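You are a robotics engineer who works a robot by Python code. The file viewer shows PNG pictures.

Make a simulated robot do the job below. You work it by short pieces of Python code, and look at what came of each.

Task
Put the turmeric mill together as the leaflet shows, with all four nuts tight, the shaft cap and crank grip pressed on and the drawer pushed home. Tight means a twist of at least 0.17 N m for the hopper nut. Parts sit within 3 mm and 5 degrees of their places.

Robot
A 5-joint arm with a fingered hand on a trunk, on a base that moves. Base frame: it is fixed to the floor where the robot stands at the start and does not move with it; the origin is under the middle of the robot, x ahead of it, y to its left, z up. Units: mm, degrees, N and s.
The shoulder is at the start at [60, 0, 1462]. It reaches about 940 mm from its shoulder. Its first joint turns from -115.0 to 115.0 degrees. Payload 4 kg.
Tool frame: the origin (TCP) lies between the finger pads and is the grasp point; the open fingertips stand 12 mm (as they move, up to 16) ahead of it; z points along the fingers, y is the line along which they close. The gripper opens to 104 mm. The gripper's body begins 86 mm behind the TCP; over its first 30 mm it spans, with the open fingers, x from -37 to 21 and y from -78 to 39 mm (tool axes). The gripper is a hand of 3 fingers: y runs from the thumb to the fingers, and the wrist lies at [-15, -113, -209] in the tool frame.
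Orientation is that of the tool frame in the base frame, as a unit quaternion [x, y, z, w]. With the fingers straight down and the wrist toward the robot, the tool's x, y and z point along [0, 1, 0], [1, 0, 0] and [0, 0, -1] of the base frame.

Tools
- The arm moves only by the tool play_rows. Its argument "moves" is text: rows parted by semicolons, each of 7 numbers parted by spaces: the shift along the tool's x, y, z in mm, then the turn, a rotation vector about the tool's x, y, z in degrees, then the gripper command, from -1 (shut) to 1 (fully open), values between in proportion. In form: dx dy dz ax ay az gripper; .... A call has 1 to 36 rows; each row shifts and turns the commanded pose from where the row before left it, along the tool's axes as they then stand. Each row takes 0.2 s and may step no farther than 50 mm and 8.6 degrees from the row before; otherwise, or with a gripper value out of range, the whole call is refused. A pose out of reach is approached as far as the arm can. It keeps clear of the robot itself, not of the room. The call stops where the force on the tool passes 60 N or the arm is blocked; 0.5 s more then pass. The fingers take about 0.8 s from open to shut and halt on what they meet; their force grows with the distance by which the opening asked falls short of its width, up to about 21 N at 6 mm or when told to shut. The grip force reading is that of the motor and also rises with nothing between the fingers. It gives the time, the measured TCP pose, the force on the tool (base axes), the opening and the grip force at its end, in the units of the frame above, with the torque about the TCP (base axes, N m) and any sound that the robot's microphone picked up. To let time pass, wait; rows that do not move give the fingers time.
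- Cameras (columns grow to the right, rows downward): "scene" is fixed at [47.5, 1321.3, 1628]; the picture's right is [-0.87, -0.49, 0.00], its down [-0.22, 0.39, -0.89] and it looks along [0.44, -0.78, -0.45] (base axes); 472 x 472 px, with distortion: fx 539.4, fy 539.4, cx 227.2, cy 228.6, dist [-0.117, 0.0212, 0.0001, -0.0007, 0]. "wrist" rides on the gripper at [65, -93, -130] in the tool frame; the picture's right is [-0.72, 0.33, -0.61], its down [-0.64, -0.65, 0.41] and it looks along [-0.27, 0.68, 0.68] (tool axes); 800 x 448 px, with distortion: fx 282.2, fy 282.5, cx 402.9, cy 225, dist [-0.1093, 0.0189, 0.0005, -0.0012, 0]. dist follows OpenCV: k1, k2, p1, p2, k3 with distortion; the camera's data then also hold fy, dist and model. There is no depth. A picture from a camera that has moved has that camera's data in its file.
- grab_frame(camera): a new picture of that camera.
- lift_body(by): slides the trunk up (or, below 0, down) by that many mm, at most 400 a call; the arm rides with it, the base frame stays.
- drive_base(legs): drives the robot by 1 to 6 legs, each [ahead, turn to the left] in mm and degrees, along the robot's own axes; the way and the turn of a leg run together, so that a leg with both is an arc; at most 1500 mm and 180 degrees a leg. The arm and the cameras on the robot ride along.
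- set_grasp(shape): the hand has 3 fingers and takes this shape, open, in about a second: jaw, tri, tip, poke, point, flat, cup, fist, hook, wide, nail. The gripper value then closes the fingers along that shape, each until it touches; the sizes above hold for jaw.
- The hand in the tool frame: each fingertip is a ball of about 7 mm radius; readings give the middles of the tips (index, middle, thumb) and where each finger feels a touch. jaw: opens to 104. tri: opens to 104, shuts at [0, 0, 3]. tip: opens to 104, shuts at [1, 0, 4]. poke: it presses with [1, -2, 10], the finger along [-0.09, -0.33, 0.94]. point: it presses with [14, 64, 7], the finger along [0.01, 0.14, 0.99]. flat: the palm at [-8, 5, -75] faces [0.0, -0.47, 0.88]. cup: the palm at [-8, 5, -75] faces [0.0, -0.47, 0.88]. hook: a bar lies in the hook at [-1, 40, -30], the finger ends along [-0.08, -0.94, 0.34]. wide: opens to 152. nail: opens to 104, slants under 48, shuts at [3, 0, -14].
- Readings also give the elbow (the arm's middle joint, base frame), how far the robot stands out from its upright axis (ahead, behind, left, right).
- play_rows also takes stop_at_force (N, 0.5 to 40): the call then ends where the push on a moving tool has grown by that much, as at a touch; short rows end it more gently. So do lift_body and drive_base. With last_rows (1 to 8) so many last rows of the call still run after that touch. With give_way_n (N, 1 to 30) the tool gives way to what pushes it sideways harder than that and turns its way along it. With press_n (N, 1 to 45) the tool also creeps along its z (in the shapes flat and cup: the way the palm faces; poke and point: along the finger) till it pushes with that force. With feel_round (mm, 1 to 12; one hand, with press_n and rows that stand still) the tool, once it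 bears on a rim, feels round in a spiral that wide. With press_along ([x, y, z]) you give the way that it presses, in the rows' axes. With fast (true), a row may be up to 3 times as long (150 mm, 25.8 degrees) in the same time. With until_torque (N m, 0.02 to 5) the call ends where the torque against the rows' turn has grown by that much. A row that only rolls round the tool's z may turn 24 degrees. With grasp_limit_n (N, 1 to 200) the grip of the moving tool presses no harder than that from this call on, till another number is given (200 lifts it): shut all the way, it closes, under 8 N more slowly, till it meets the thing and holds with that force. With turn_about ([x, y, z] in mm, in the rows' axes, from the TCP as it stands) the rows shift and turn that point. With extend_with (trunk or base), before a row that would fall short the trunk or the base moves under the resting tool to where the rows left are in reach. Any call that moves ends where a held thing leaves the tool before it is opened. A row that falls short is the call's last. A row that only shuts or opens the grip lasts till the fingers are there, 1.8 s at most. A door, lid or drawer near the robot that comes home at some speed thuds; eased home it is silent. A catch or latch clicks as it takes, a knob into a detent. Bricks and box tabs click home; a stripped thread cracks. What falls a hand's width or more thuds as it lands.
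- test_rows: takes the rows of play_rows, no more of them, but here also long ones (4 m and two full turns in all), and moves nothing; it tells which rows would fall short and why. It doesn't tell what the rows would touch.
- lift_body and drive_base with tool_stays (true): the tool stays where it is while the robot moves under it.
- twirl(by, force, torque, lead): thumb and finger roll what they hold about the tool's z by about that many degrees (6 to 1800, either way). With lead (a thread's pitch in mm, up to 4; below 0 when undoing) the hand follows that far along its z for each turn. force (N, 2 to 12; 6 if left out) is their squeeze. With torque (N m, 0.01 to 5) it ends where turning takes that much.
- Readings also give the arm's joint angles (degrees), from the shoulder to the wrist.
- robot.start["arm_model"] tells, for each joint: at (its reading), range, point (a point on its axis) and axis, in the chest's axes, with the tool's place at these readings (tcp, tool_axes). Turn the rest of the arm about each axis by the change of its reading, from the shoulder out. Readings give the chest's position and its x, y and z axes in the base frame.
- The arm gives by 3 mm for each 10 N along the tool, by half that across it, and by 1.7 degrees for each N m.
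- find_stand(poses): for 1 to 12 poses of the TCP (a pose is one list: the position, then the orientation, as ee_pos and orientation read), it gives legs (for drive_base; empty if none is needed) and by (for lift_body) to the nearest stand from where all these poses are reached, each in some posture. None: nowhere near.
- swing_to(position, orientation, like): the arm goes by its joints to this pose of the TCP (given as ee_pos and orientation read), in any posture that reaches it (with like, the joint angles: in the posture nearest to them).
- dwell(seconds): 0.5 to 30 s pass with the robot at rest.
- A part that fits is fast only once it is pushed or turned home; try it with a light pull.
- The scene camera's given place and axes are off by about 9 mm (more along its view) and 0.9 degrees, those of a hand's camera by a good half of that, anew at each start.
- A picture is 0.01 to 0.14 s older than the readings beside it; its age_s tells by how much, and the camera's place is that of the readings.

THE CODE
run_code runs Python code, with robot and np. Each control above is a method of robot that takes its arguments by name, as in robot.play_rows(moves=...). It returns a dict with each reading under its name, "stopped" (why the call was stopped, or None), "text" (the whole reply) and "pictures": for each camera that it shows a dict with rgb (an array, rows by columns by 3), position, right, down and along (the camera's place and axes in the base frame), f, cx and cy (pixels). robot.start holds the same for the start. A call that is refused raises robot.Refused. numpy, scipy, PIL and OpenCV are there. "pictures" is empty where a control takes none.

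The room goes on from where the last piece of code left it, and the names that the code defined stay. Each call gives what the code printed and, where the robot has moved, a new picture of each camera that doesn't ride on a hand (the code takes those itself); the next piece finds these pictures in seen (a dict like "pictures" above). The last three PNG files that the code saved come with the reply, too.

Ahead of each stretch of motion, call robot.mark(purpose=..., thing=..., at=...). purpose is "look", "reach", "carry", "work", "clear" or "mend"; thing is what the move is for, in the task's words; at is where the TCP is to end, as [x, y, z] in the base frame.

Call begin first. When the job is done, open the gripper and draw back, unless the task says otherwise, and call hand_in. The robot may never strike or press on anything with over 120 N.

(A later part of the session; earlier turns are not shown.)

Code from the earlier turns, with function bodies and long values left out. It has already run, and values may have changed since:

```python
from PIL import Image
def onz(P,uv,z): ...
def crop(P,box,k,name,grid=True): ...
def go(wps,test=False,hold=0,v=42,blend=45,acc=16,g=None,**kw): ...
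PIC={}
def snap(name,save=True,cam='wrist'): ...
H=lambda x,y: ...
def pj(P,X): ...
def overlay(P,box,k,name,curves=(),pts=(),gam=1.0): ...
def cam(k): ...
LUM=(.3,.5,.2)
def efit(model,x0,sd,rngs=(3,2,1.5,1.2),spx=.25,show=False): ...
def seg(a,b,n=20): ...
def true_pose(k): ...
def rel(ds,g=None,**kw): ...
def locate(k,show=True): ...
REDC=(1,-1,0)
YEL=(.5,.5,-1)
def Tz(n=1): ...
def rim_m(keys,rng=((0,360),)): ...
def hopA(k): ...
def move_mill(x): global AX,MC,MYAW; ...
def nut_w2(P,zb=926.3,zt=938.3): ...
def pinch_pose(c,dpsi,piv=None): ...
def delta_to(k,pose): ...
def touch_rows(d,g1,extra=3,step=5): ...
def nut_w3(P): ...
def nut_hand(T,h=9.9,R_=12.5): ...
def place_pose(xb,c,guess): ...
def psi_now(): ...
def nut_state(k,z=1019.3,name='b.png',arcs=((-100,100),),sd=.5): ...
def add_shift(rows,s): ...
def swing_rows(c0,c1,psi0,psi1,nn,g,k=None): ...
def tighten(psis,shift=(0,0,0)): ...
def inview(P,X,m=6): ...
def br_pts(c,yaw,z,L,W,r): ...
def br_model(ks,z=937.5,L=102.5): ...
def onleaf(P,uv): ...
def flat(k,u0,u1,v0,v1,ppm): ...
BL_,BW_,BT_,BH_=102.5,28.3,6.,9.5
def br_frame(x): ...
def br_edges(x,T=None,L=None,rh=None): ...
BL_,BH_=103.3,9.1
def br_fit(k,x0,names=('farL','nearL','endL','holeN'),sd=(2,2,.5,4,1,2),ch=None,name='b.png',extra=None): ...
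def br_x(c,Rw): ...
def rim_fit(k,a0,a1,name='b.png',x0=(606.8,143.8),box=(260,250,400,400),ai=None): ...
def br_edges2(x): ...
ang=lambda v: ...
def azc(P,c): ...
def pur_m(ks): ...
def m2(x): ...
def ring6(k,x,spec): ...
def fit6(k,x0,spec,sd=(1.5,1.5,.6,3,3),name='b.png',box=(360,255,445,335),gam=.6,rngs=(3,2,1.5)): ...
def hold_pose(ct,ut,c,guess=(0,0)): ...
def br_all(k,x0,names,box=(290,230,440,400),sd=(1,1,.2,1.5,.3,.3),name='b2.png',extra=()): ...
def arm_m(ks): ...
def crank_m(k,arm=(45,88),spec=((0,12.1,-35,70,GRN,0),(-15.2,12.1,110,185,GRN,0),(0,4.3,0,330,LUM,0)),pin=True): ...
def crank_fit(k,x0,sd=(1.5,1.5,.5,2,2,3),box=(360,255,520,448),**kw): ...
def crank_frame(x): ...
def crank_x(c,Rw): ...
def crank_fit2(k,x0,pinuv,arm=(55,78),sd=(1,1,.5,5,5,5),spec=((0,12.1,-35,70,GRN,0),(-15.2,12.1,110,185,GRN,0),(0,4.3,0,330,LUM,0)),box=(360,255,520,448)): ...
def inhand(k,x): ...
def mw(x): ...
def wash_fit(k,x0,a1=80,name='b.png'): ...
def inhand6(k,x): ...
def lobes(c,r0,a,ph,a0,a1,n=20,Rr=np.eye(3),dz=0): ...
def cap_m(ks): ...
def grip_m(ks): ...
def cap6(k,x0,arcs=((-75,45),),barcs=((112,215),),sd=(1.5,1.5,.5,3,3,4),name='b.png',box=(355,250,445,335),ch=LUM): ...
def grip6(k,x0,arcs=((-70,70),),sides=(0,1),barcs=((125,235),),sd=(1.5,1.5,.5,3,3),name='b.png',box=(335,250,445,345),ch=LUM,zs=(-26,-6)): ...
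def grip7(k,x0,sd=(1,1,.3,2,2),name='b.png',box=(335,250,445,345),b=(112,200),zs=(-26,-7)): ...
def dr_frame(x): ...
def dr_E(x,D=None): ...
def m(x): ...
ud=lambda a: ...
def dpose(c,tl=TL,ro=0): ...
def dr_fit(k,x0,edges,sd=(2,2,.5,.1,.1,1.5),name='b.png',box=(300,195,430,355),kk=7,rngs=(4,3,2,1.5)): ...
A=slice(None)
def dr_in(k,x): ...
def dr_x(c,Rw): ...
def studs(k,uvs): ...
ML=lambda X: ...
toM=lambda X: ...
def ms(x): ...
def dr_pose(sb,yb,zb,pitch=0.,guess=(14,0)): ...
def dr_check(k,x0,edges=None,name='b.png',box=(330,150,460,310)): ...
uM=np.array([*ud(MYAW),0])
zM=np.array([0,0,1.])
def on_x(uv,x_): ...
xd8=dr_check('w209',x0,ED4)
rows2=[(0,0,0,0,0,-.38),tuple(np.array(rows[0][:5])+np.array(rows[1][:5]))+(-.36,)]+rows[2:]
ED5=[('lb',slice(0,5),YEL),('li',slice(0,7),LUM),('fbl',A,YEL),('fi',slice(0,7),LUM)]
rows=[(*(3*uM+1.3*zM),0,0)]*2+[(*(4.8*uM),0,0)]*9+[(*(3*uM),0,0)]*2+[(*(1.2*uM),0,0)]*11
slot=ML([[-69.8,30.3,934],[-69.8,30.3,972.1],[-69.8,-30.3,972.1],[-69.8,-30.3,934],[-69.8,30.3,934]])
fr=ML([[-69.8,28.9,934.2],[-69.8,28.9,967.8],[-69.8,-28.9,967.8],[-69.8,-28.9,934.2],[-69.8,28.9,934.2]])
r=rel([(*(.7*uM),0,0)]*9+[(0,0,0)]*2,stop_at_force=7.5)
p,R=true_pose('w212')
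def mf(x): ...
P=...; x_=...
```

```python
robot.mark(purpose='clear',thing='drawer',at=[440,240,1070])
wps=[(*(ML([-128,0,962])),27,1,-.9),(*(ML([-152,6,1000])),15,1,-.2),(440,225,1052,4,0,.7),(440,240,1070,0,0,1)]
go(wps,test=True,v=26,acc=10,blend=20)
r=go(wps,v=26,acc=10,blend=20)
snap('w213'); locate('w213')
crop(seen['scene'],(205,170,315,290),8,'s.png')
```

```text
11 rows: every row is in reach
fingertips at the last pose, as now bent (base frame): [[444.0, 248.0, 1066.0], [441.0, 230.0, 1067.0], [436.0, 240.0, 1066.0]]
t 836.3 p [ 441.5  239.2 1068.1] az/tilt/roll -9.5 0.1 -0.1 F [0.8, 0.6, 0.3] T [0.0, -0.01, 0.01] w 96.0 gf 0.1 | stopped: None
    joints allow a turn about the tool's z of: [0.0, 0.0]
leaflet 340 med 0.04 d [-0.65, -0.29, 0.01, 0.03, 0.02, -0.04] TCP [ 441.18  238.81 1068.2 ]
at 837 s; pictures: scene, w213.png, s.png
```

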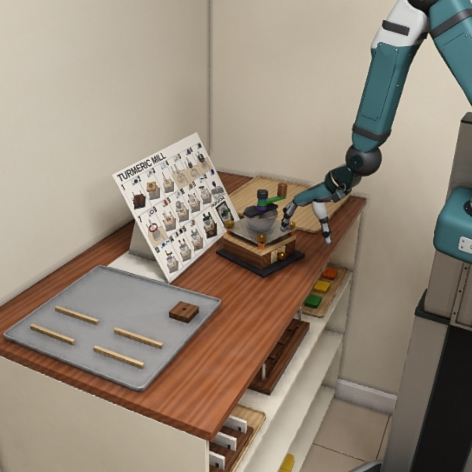

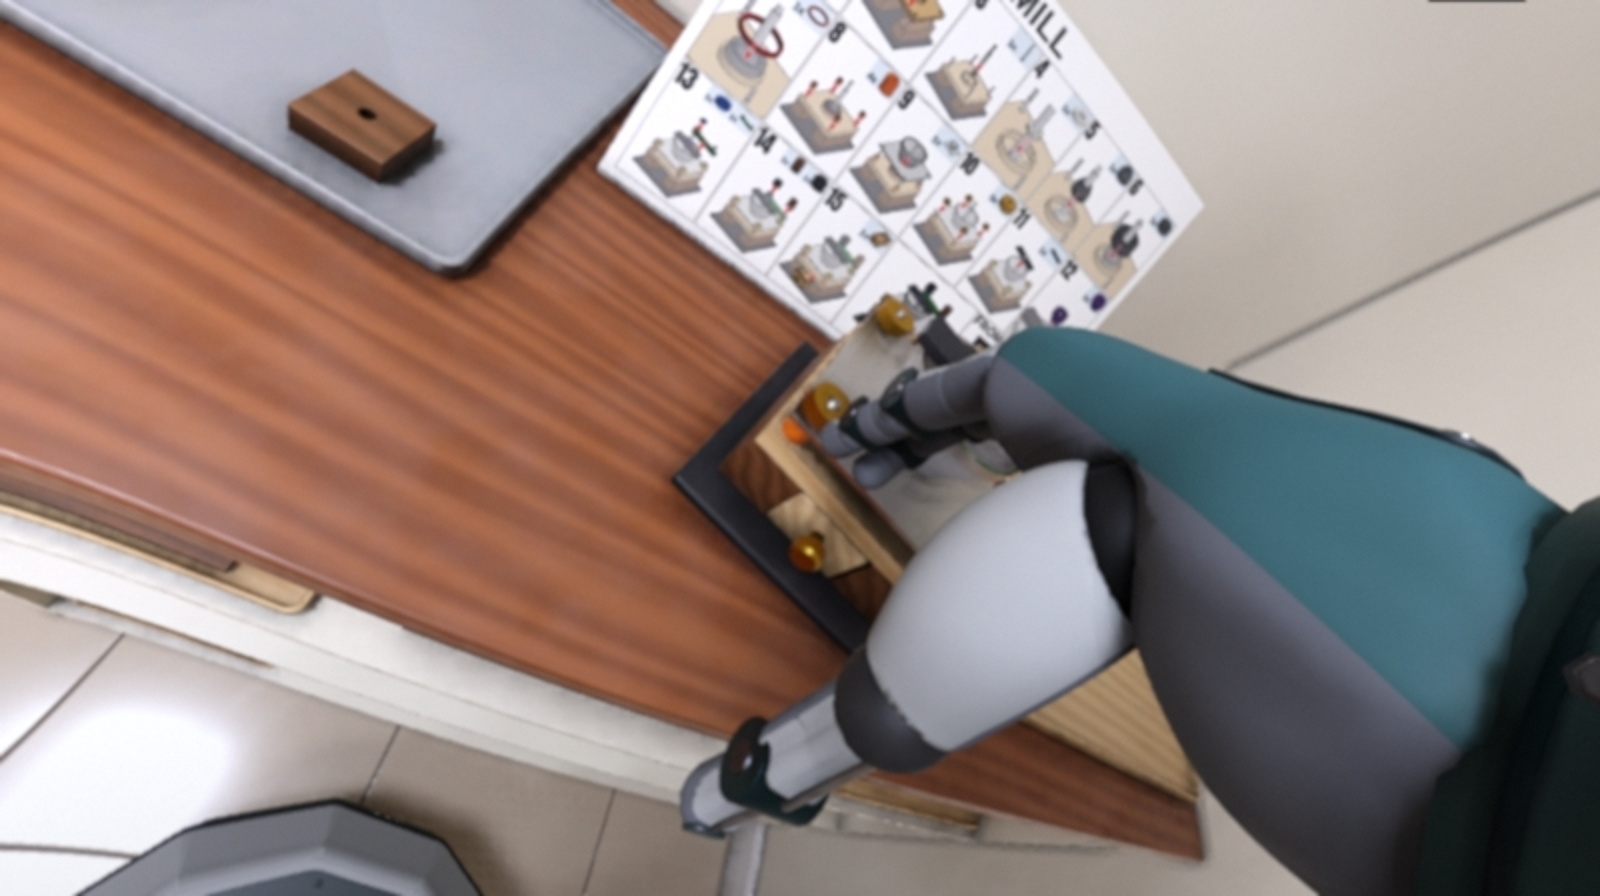

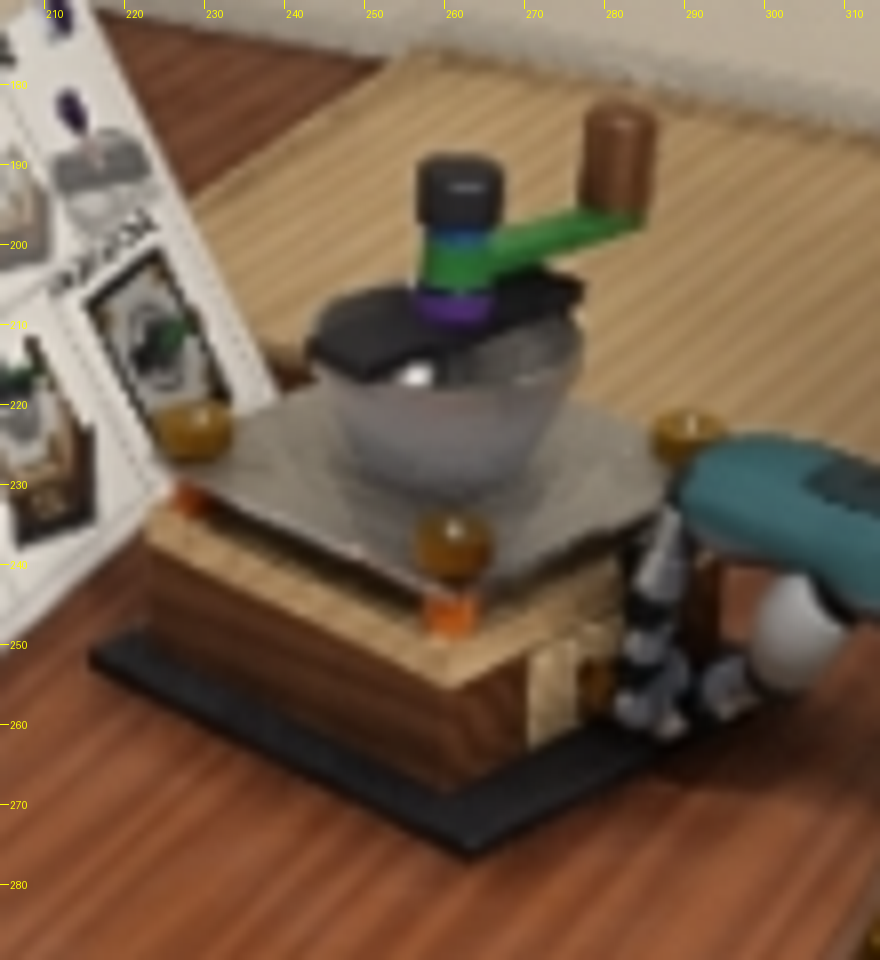

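```python
def E2(x):
    c,Rr=br_frame(x); F=lambda X:np.array(X)@Rr.T+c; L,W,T=BL_,BW_,BT_
    return [F(seg([L/2-2,W/2,-T],[20,W/2,-T],10)),F(seg([-L/2+2,W/2,-T],[-20,W/2,-T],10)),F(seg([L/2-2,-W/2,0],[30,-W/2,0],8)),F(seg([L/2,-W/2+2,0],[L/2,W/2-2,0],8)),F(seg([-L/2,W/2-2,0],[-L/2,0,0],5))]
P=cam('w196'); m=lambda x:[(P,X,0,LUM) for X in E2(x)]
xb=efit(m,[606.1,144,1060.3,71.6,0,0],[1.5,1.5,.3,2,.3,.3],rngs=(3,2,1.5),show=True)
overlay(PIC['w196'],(205,180,345,320),7,'b.png',[pj(P,X) for X in E2(xb)],gam=.6)
P=cam('w213')
def mf(x):
    return [(P,ML(seg([x[0],33,934],[x[0],67,934],12)),0,REDC),(P,ML(seg([x[1],27,934],[x[1],14,934],7)),0,REDC),(P,ML(seg([x[0],-33,934],[x[0],-55,934],8)),0,REDC)]
x_=efit(mf,[-71,-71],[3,3],rngs=(3,2,1.5),show=True)
overlay(PIC['w213'],(335,190,475,330),7,'b2.png',[pj(P,X) for _,X,_,_ in mf(x_)],gam=.6)
print(onz(P,H(831,403),1020.5),onz(P,H(898,312),1020.5))
s0=robot.start['pictures']['scene']['rgb']; s1=robot.grab_frame(camera='scene')['pictures']['scene']['rgb']
Image.fromarray(np.hstack([s0,s1])).resize((1700,850),Image.BICUBIC).save('s.png')
```

```text
fit [606.26, 143.01, 1060.28, 71.25, -0.01, 0.0] sd [0.13, 0.08, 0.23, 0.15, 0.29, 0.26] med 0.12 n 33/41
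fit [-71.32, -69.28] sd [0.17, 0.27] med 0.14 n 26/27
[ 565.51  218.18 1020.5 ] [ 677.67  186.17 1020.5 ]
at 839 s; pictures: b.png, b2.png, s.png
```

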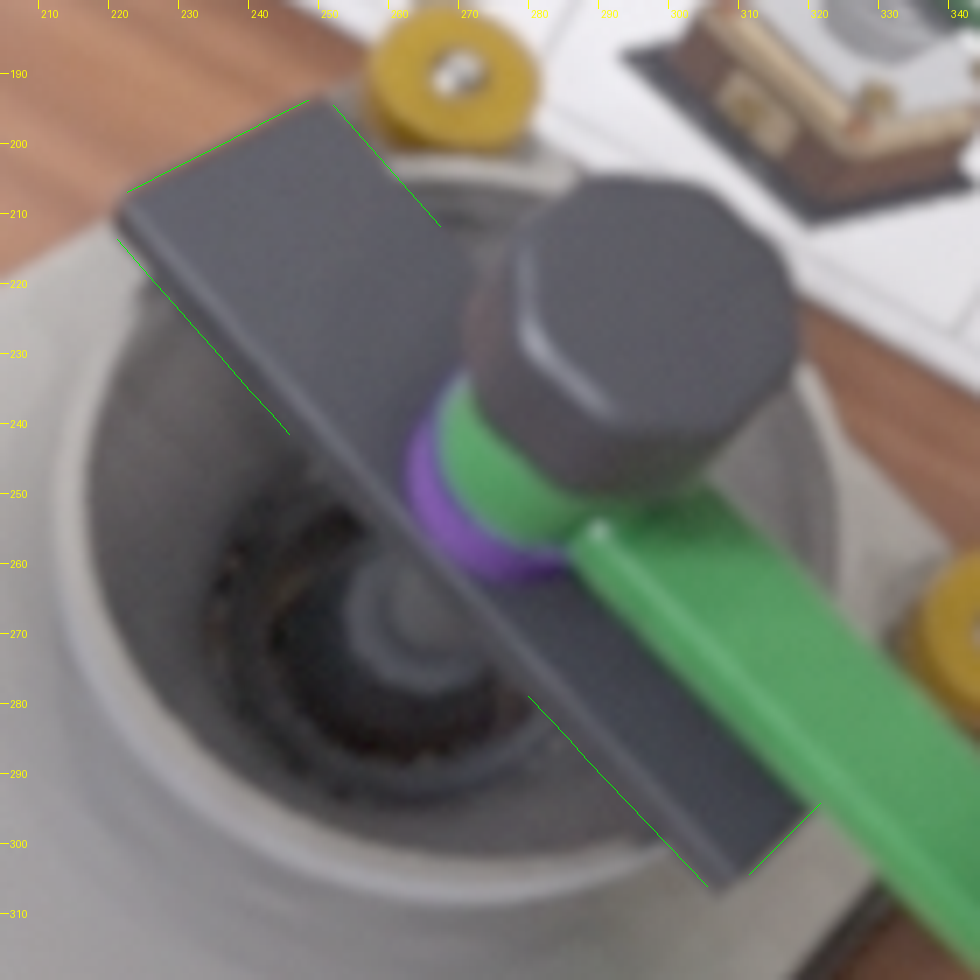

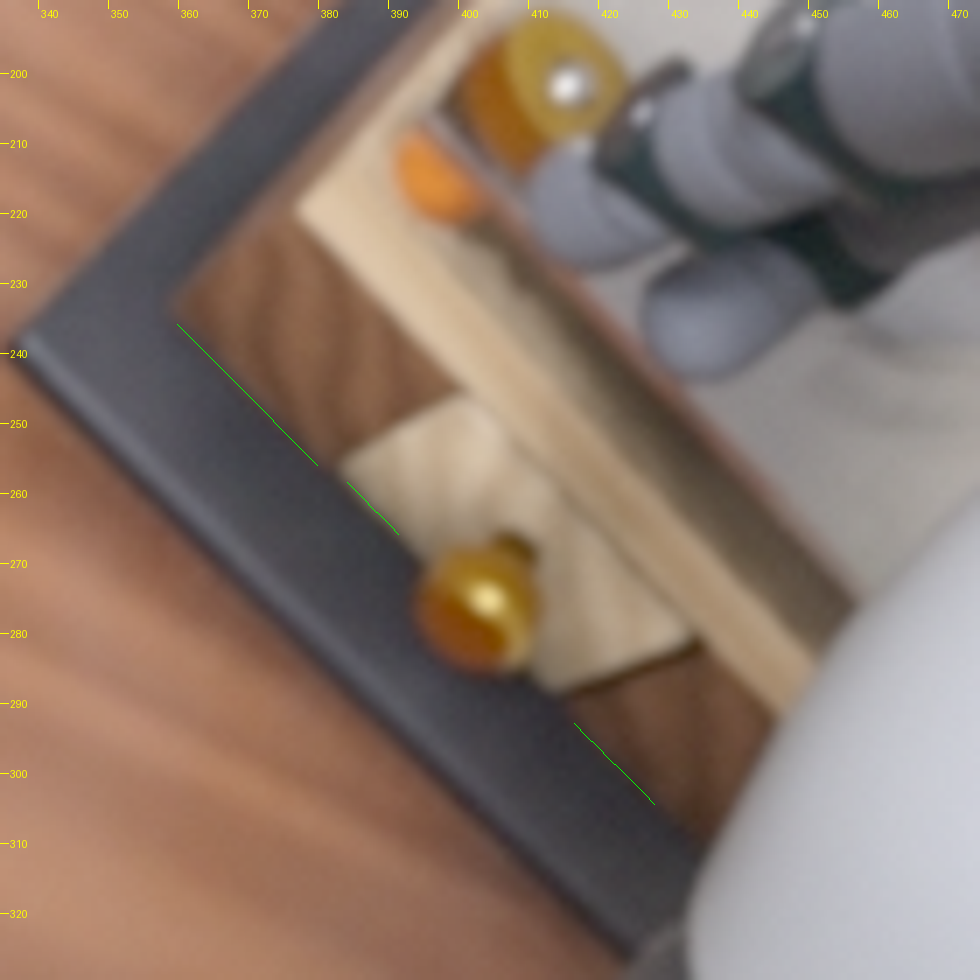

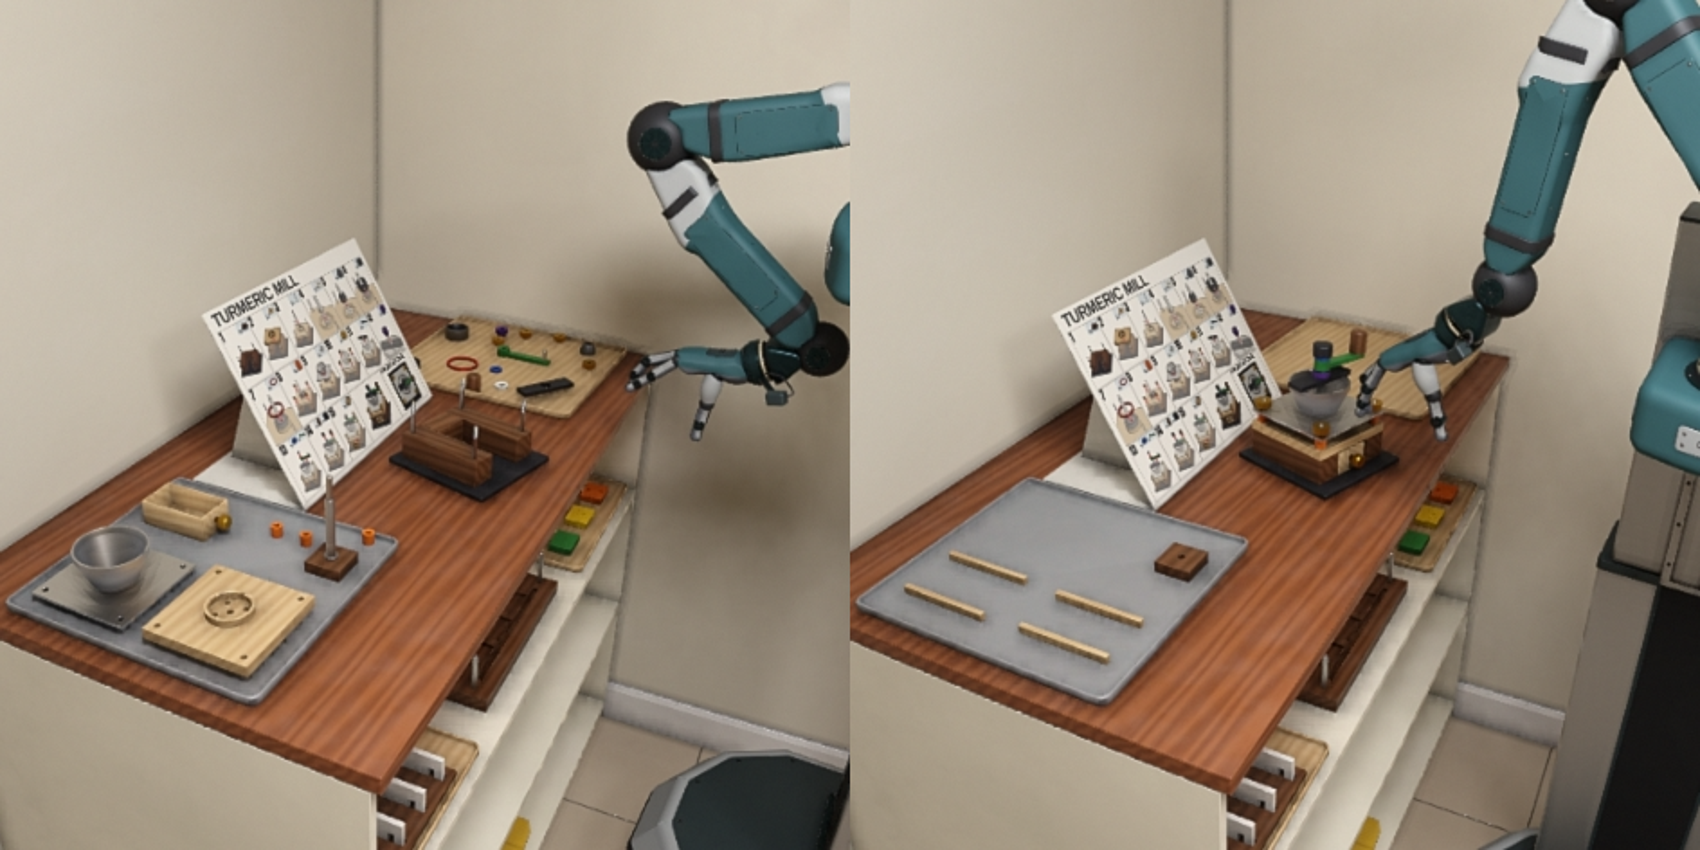

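Request:
hand_in()

```text
Handed in.
```

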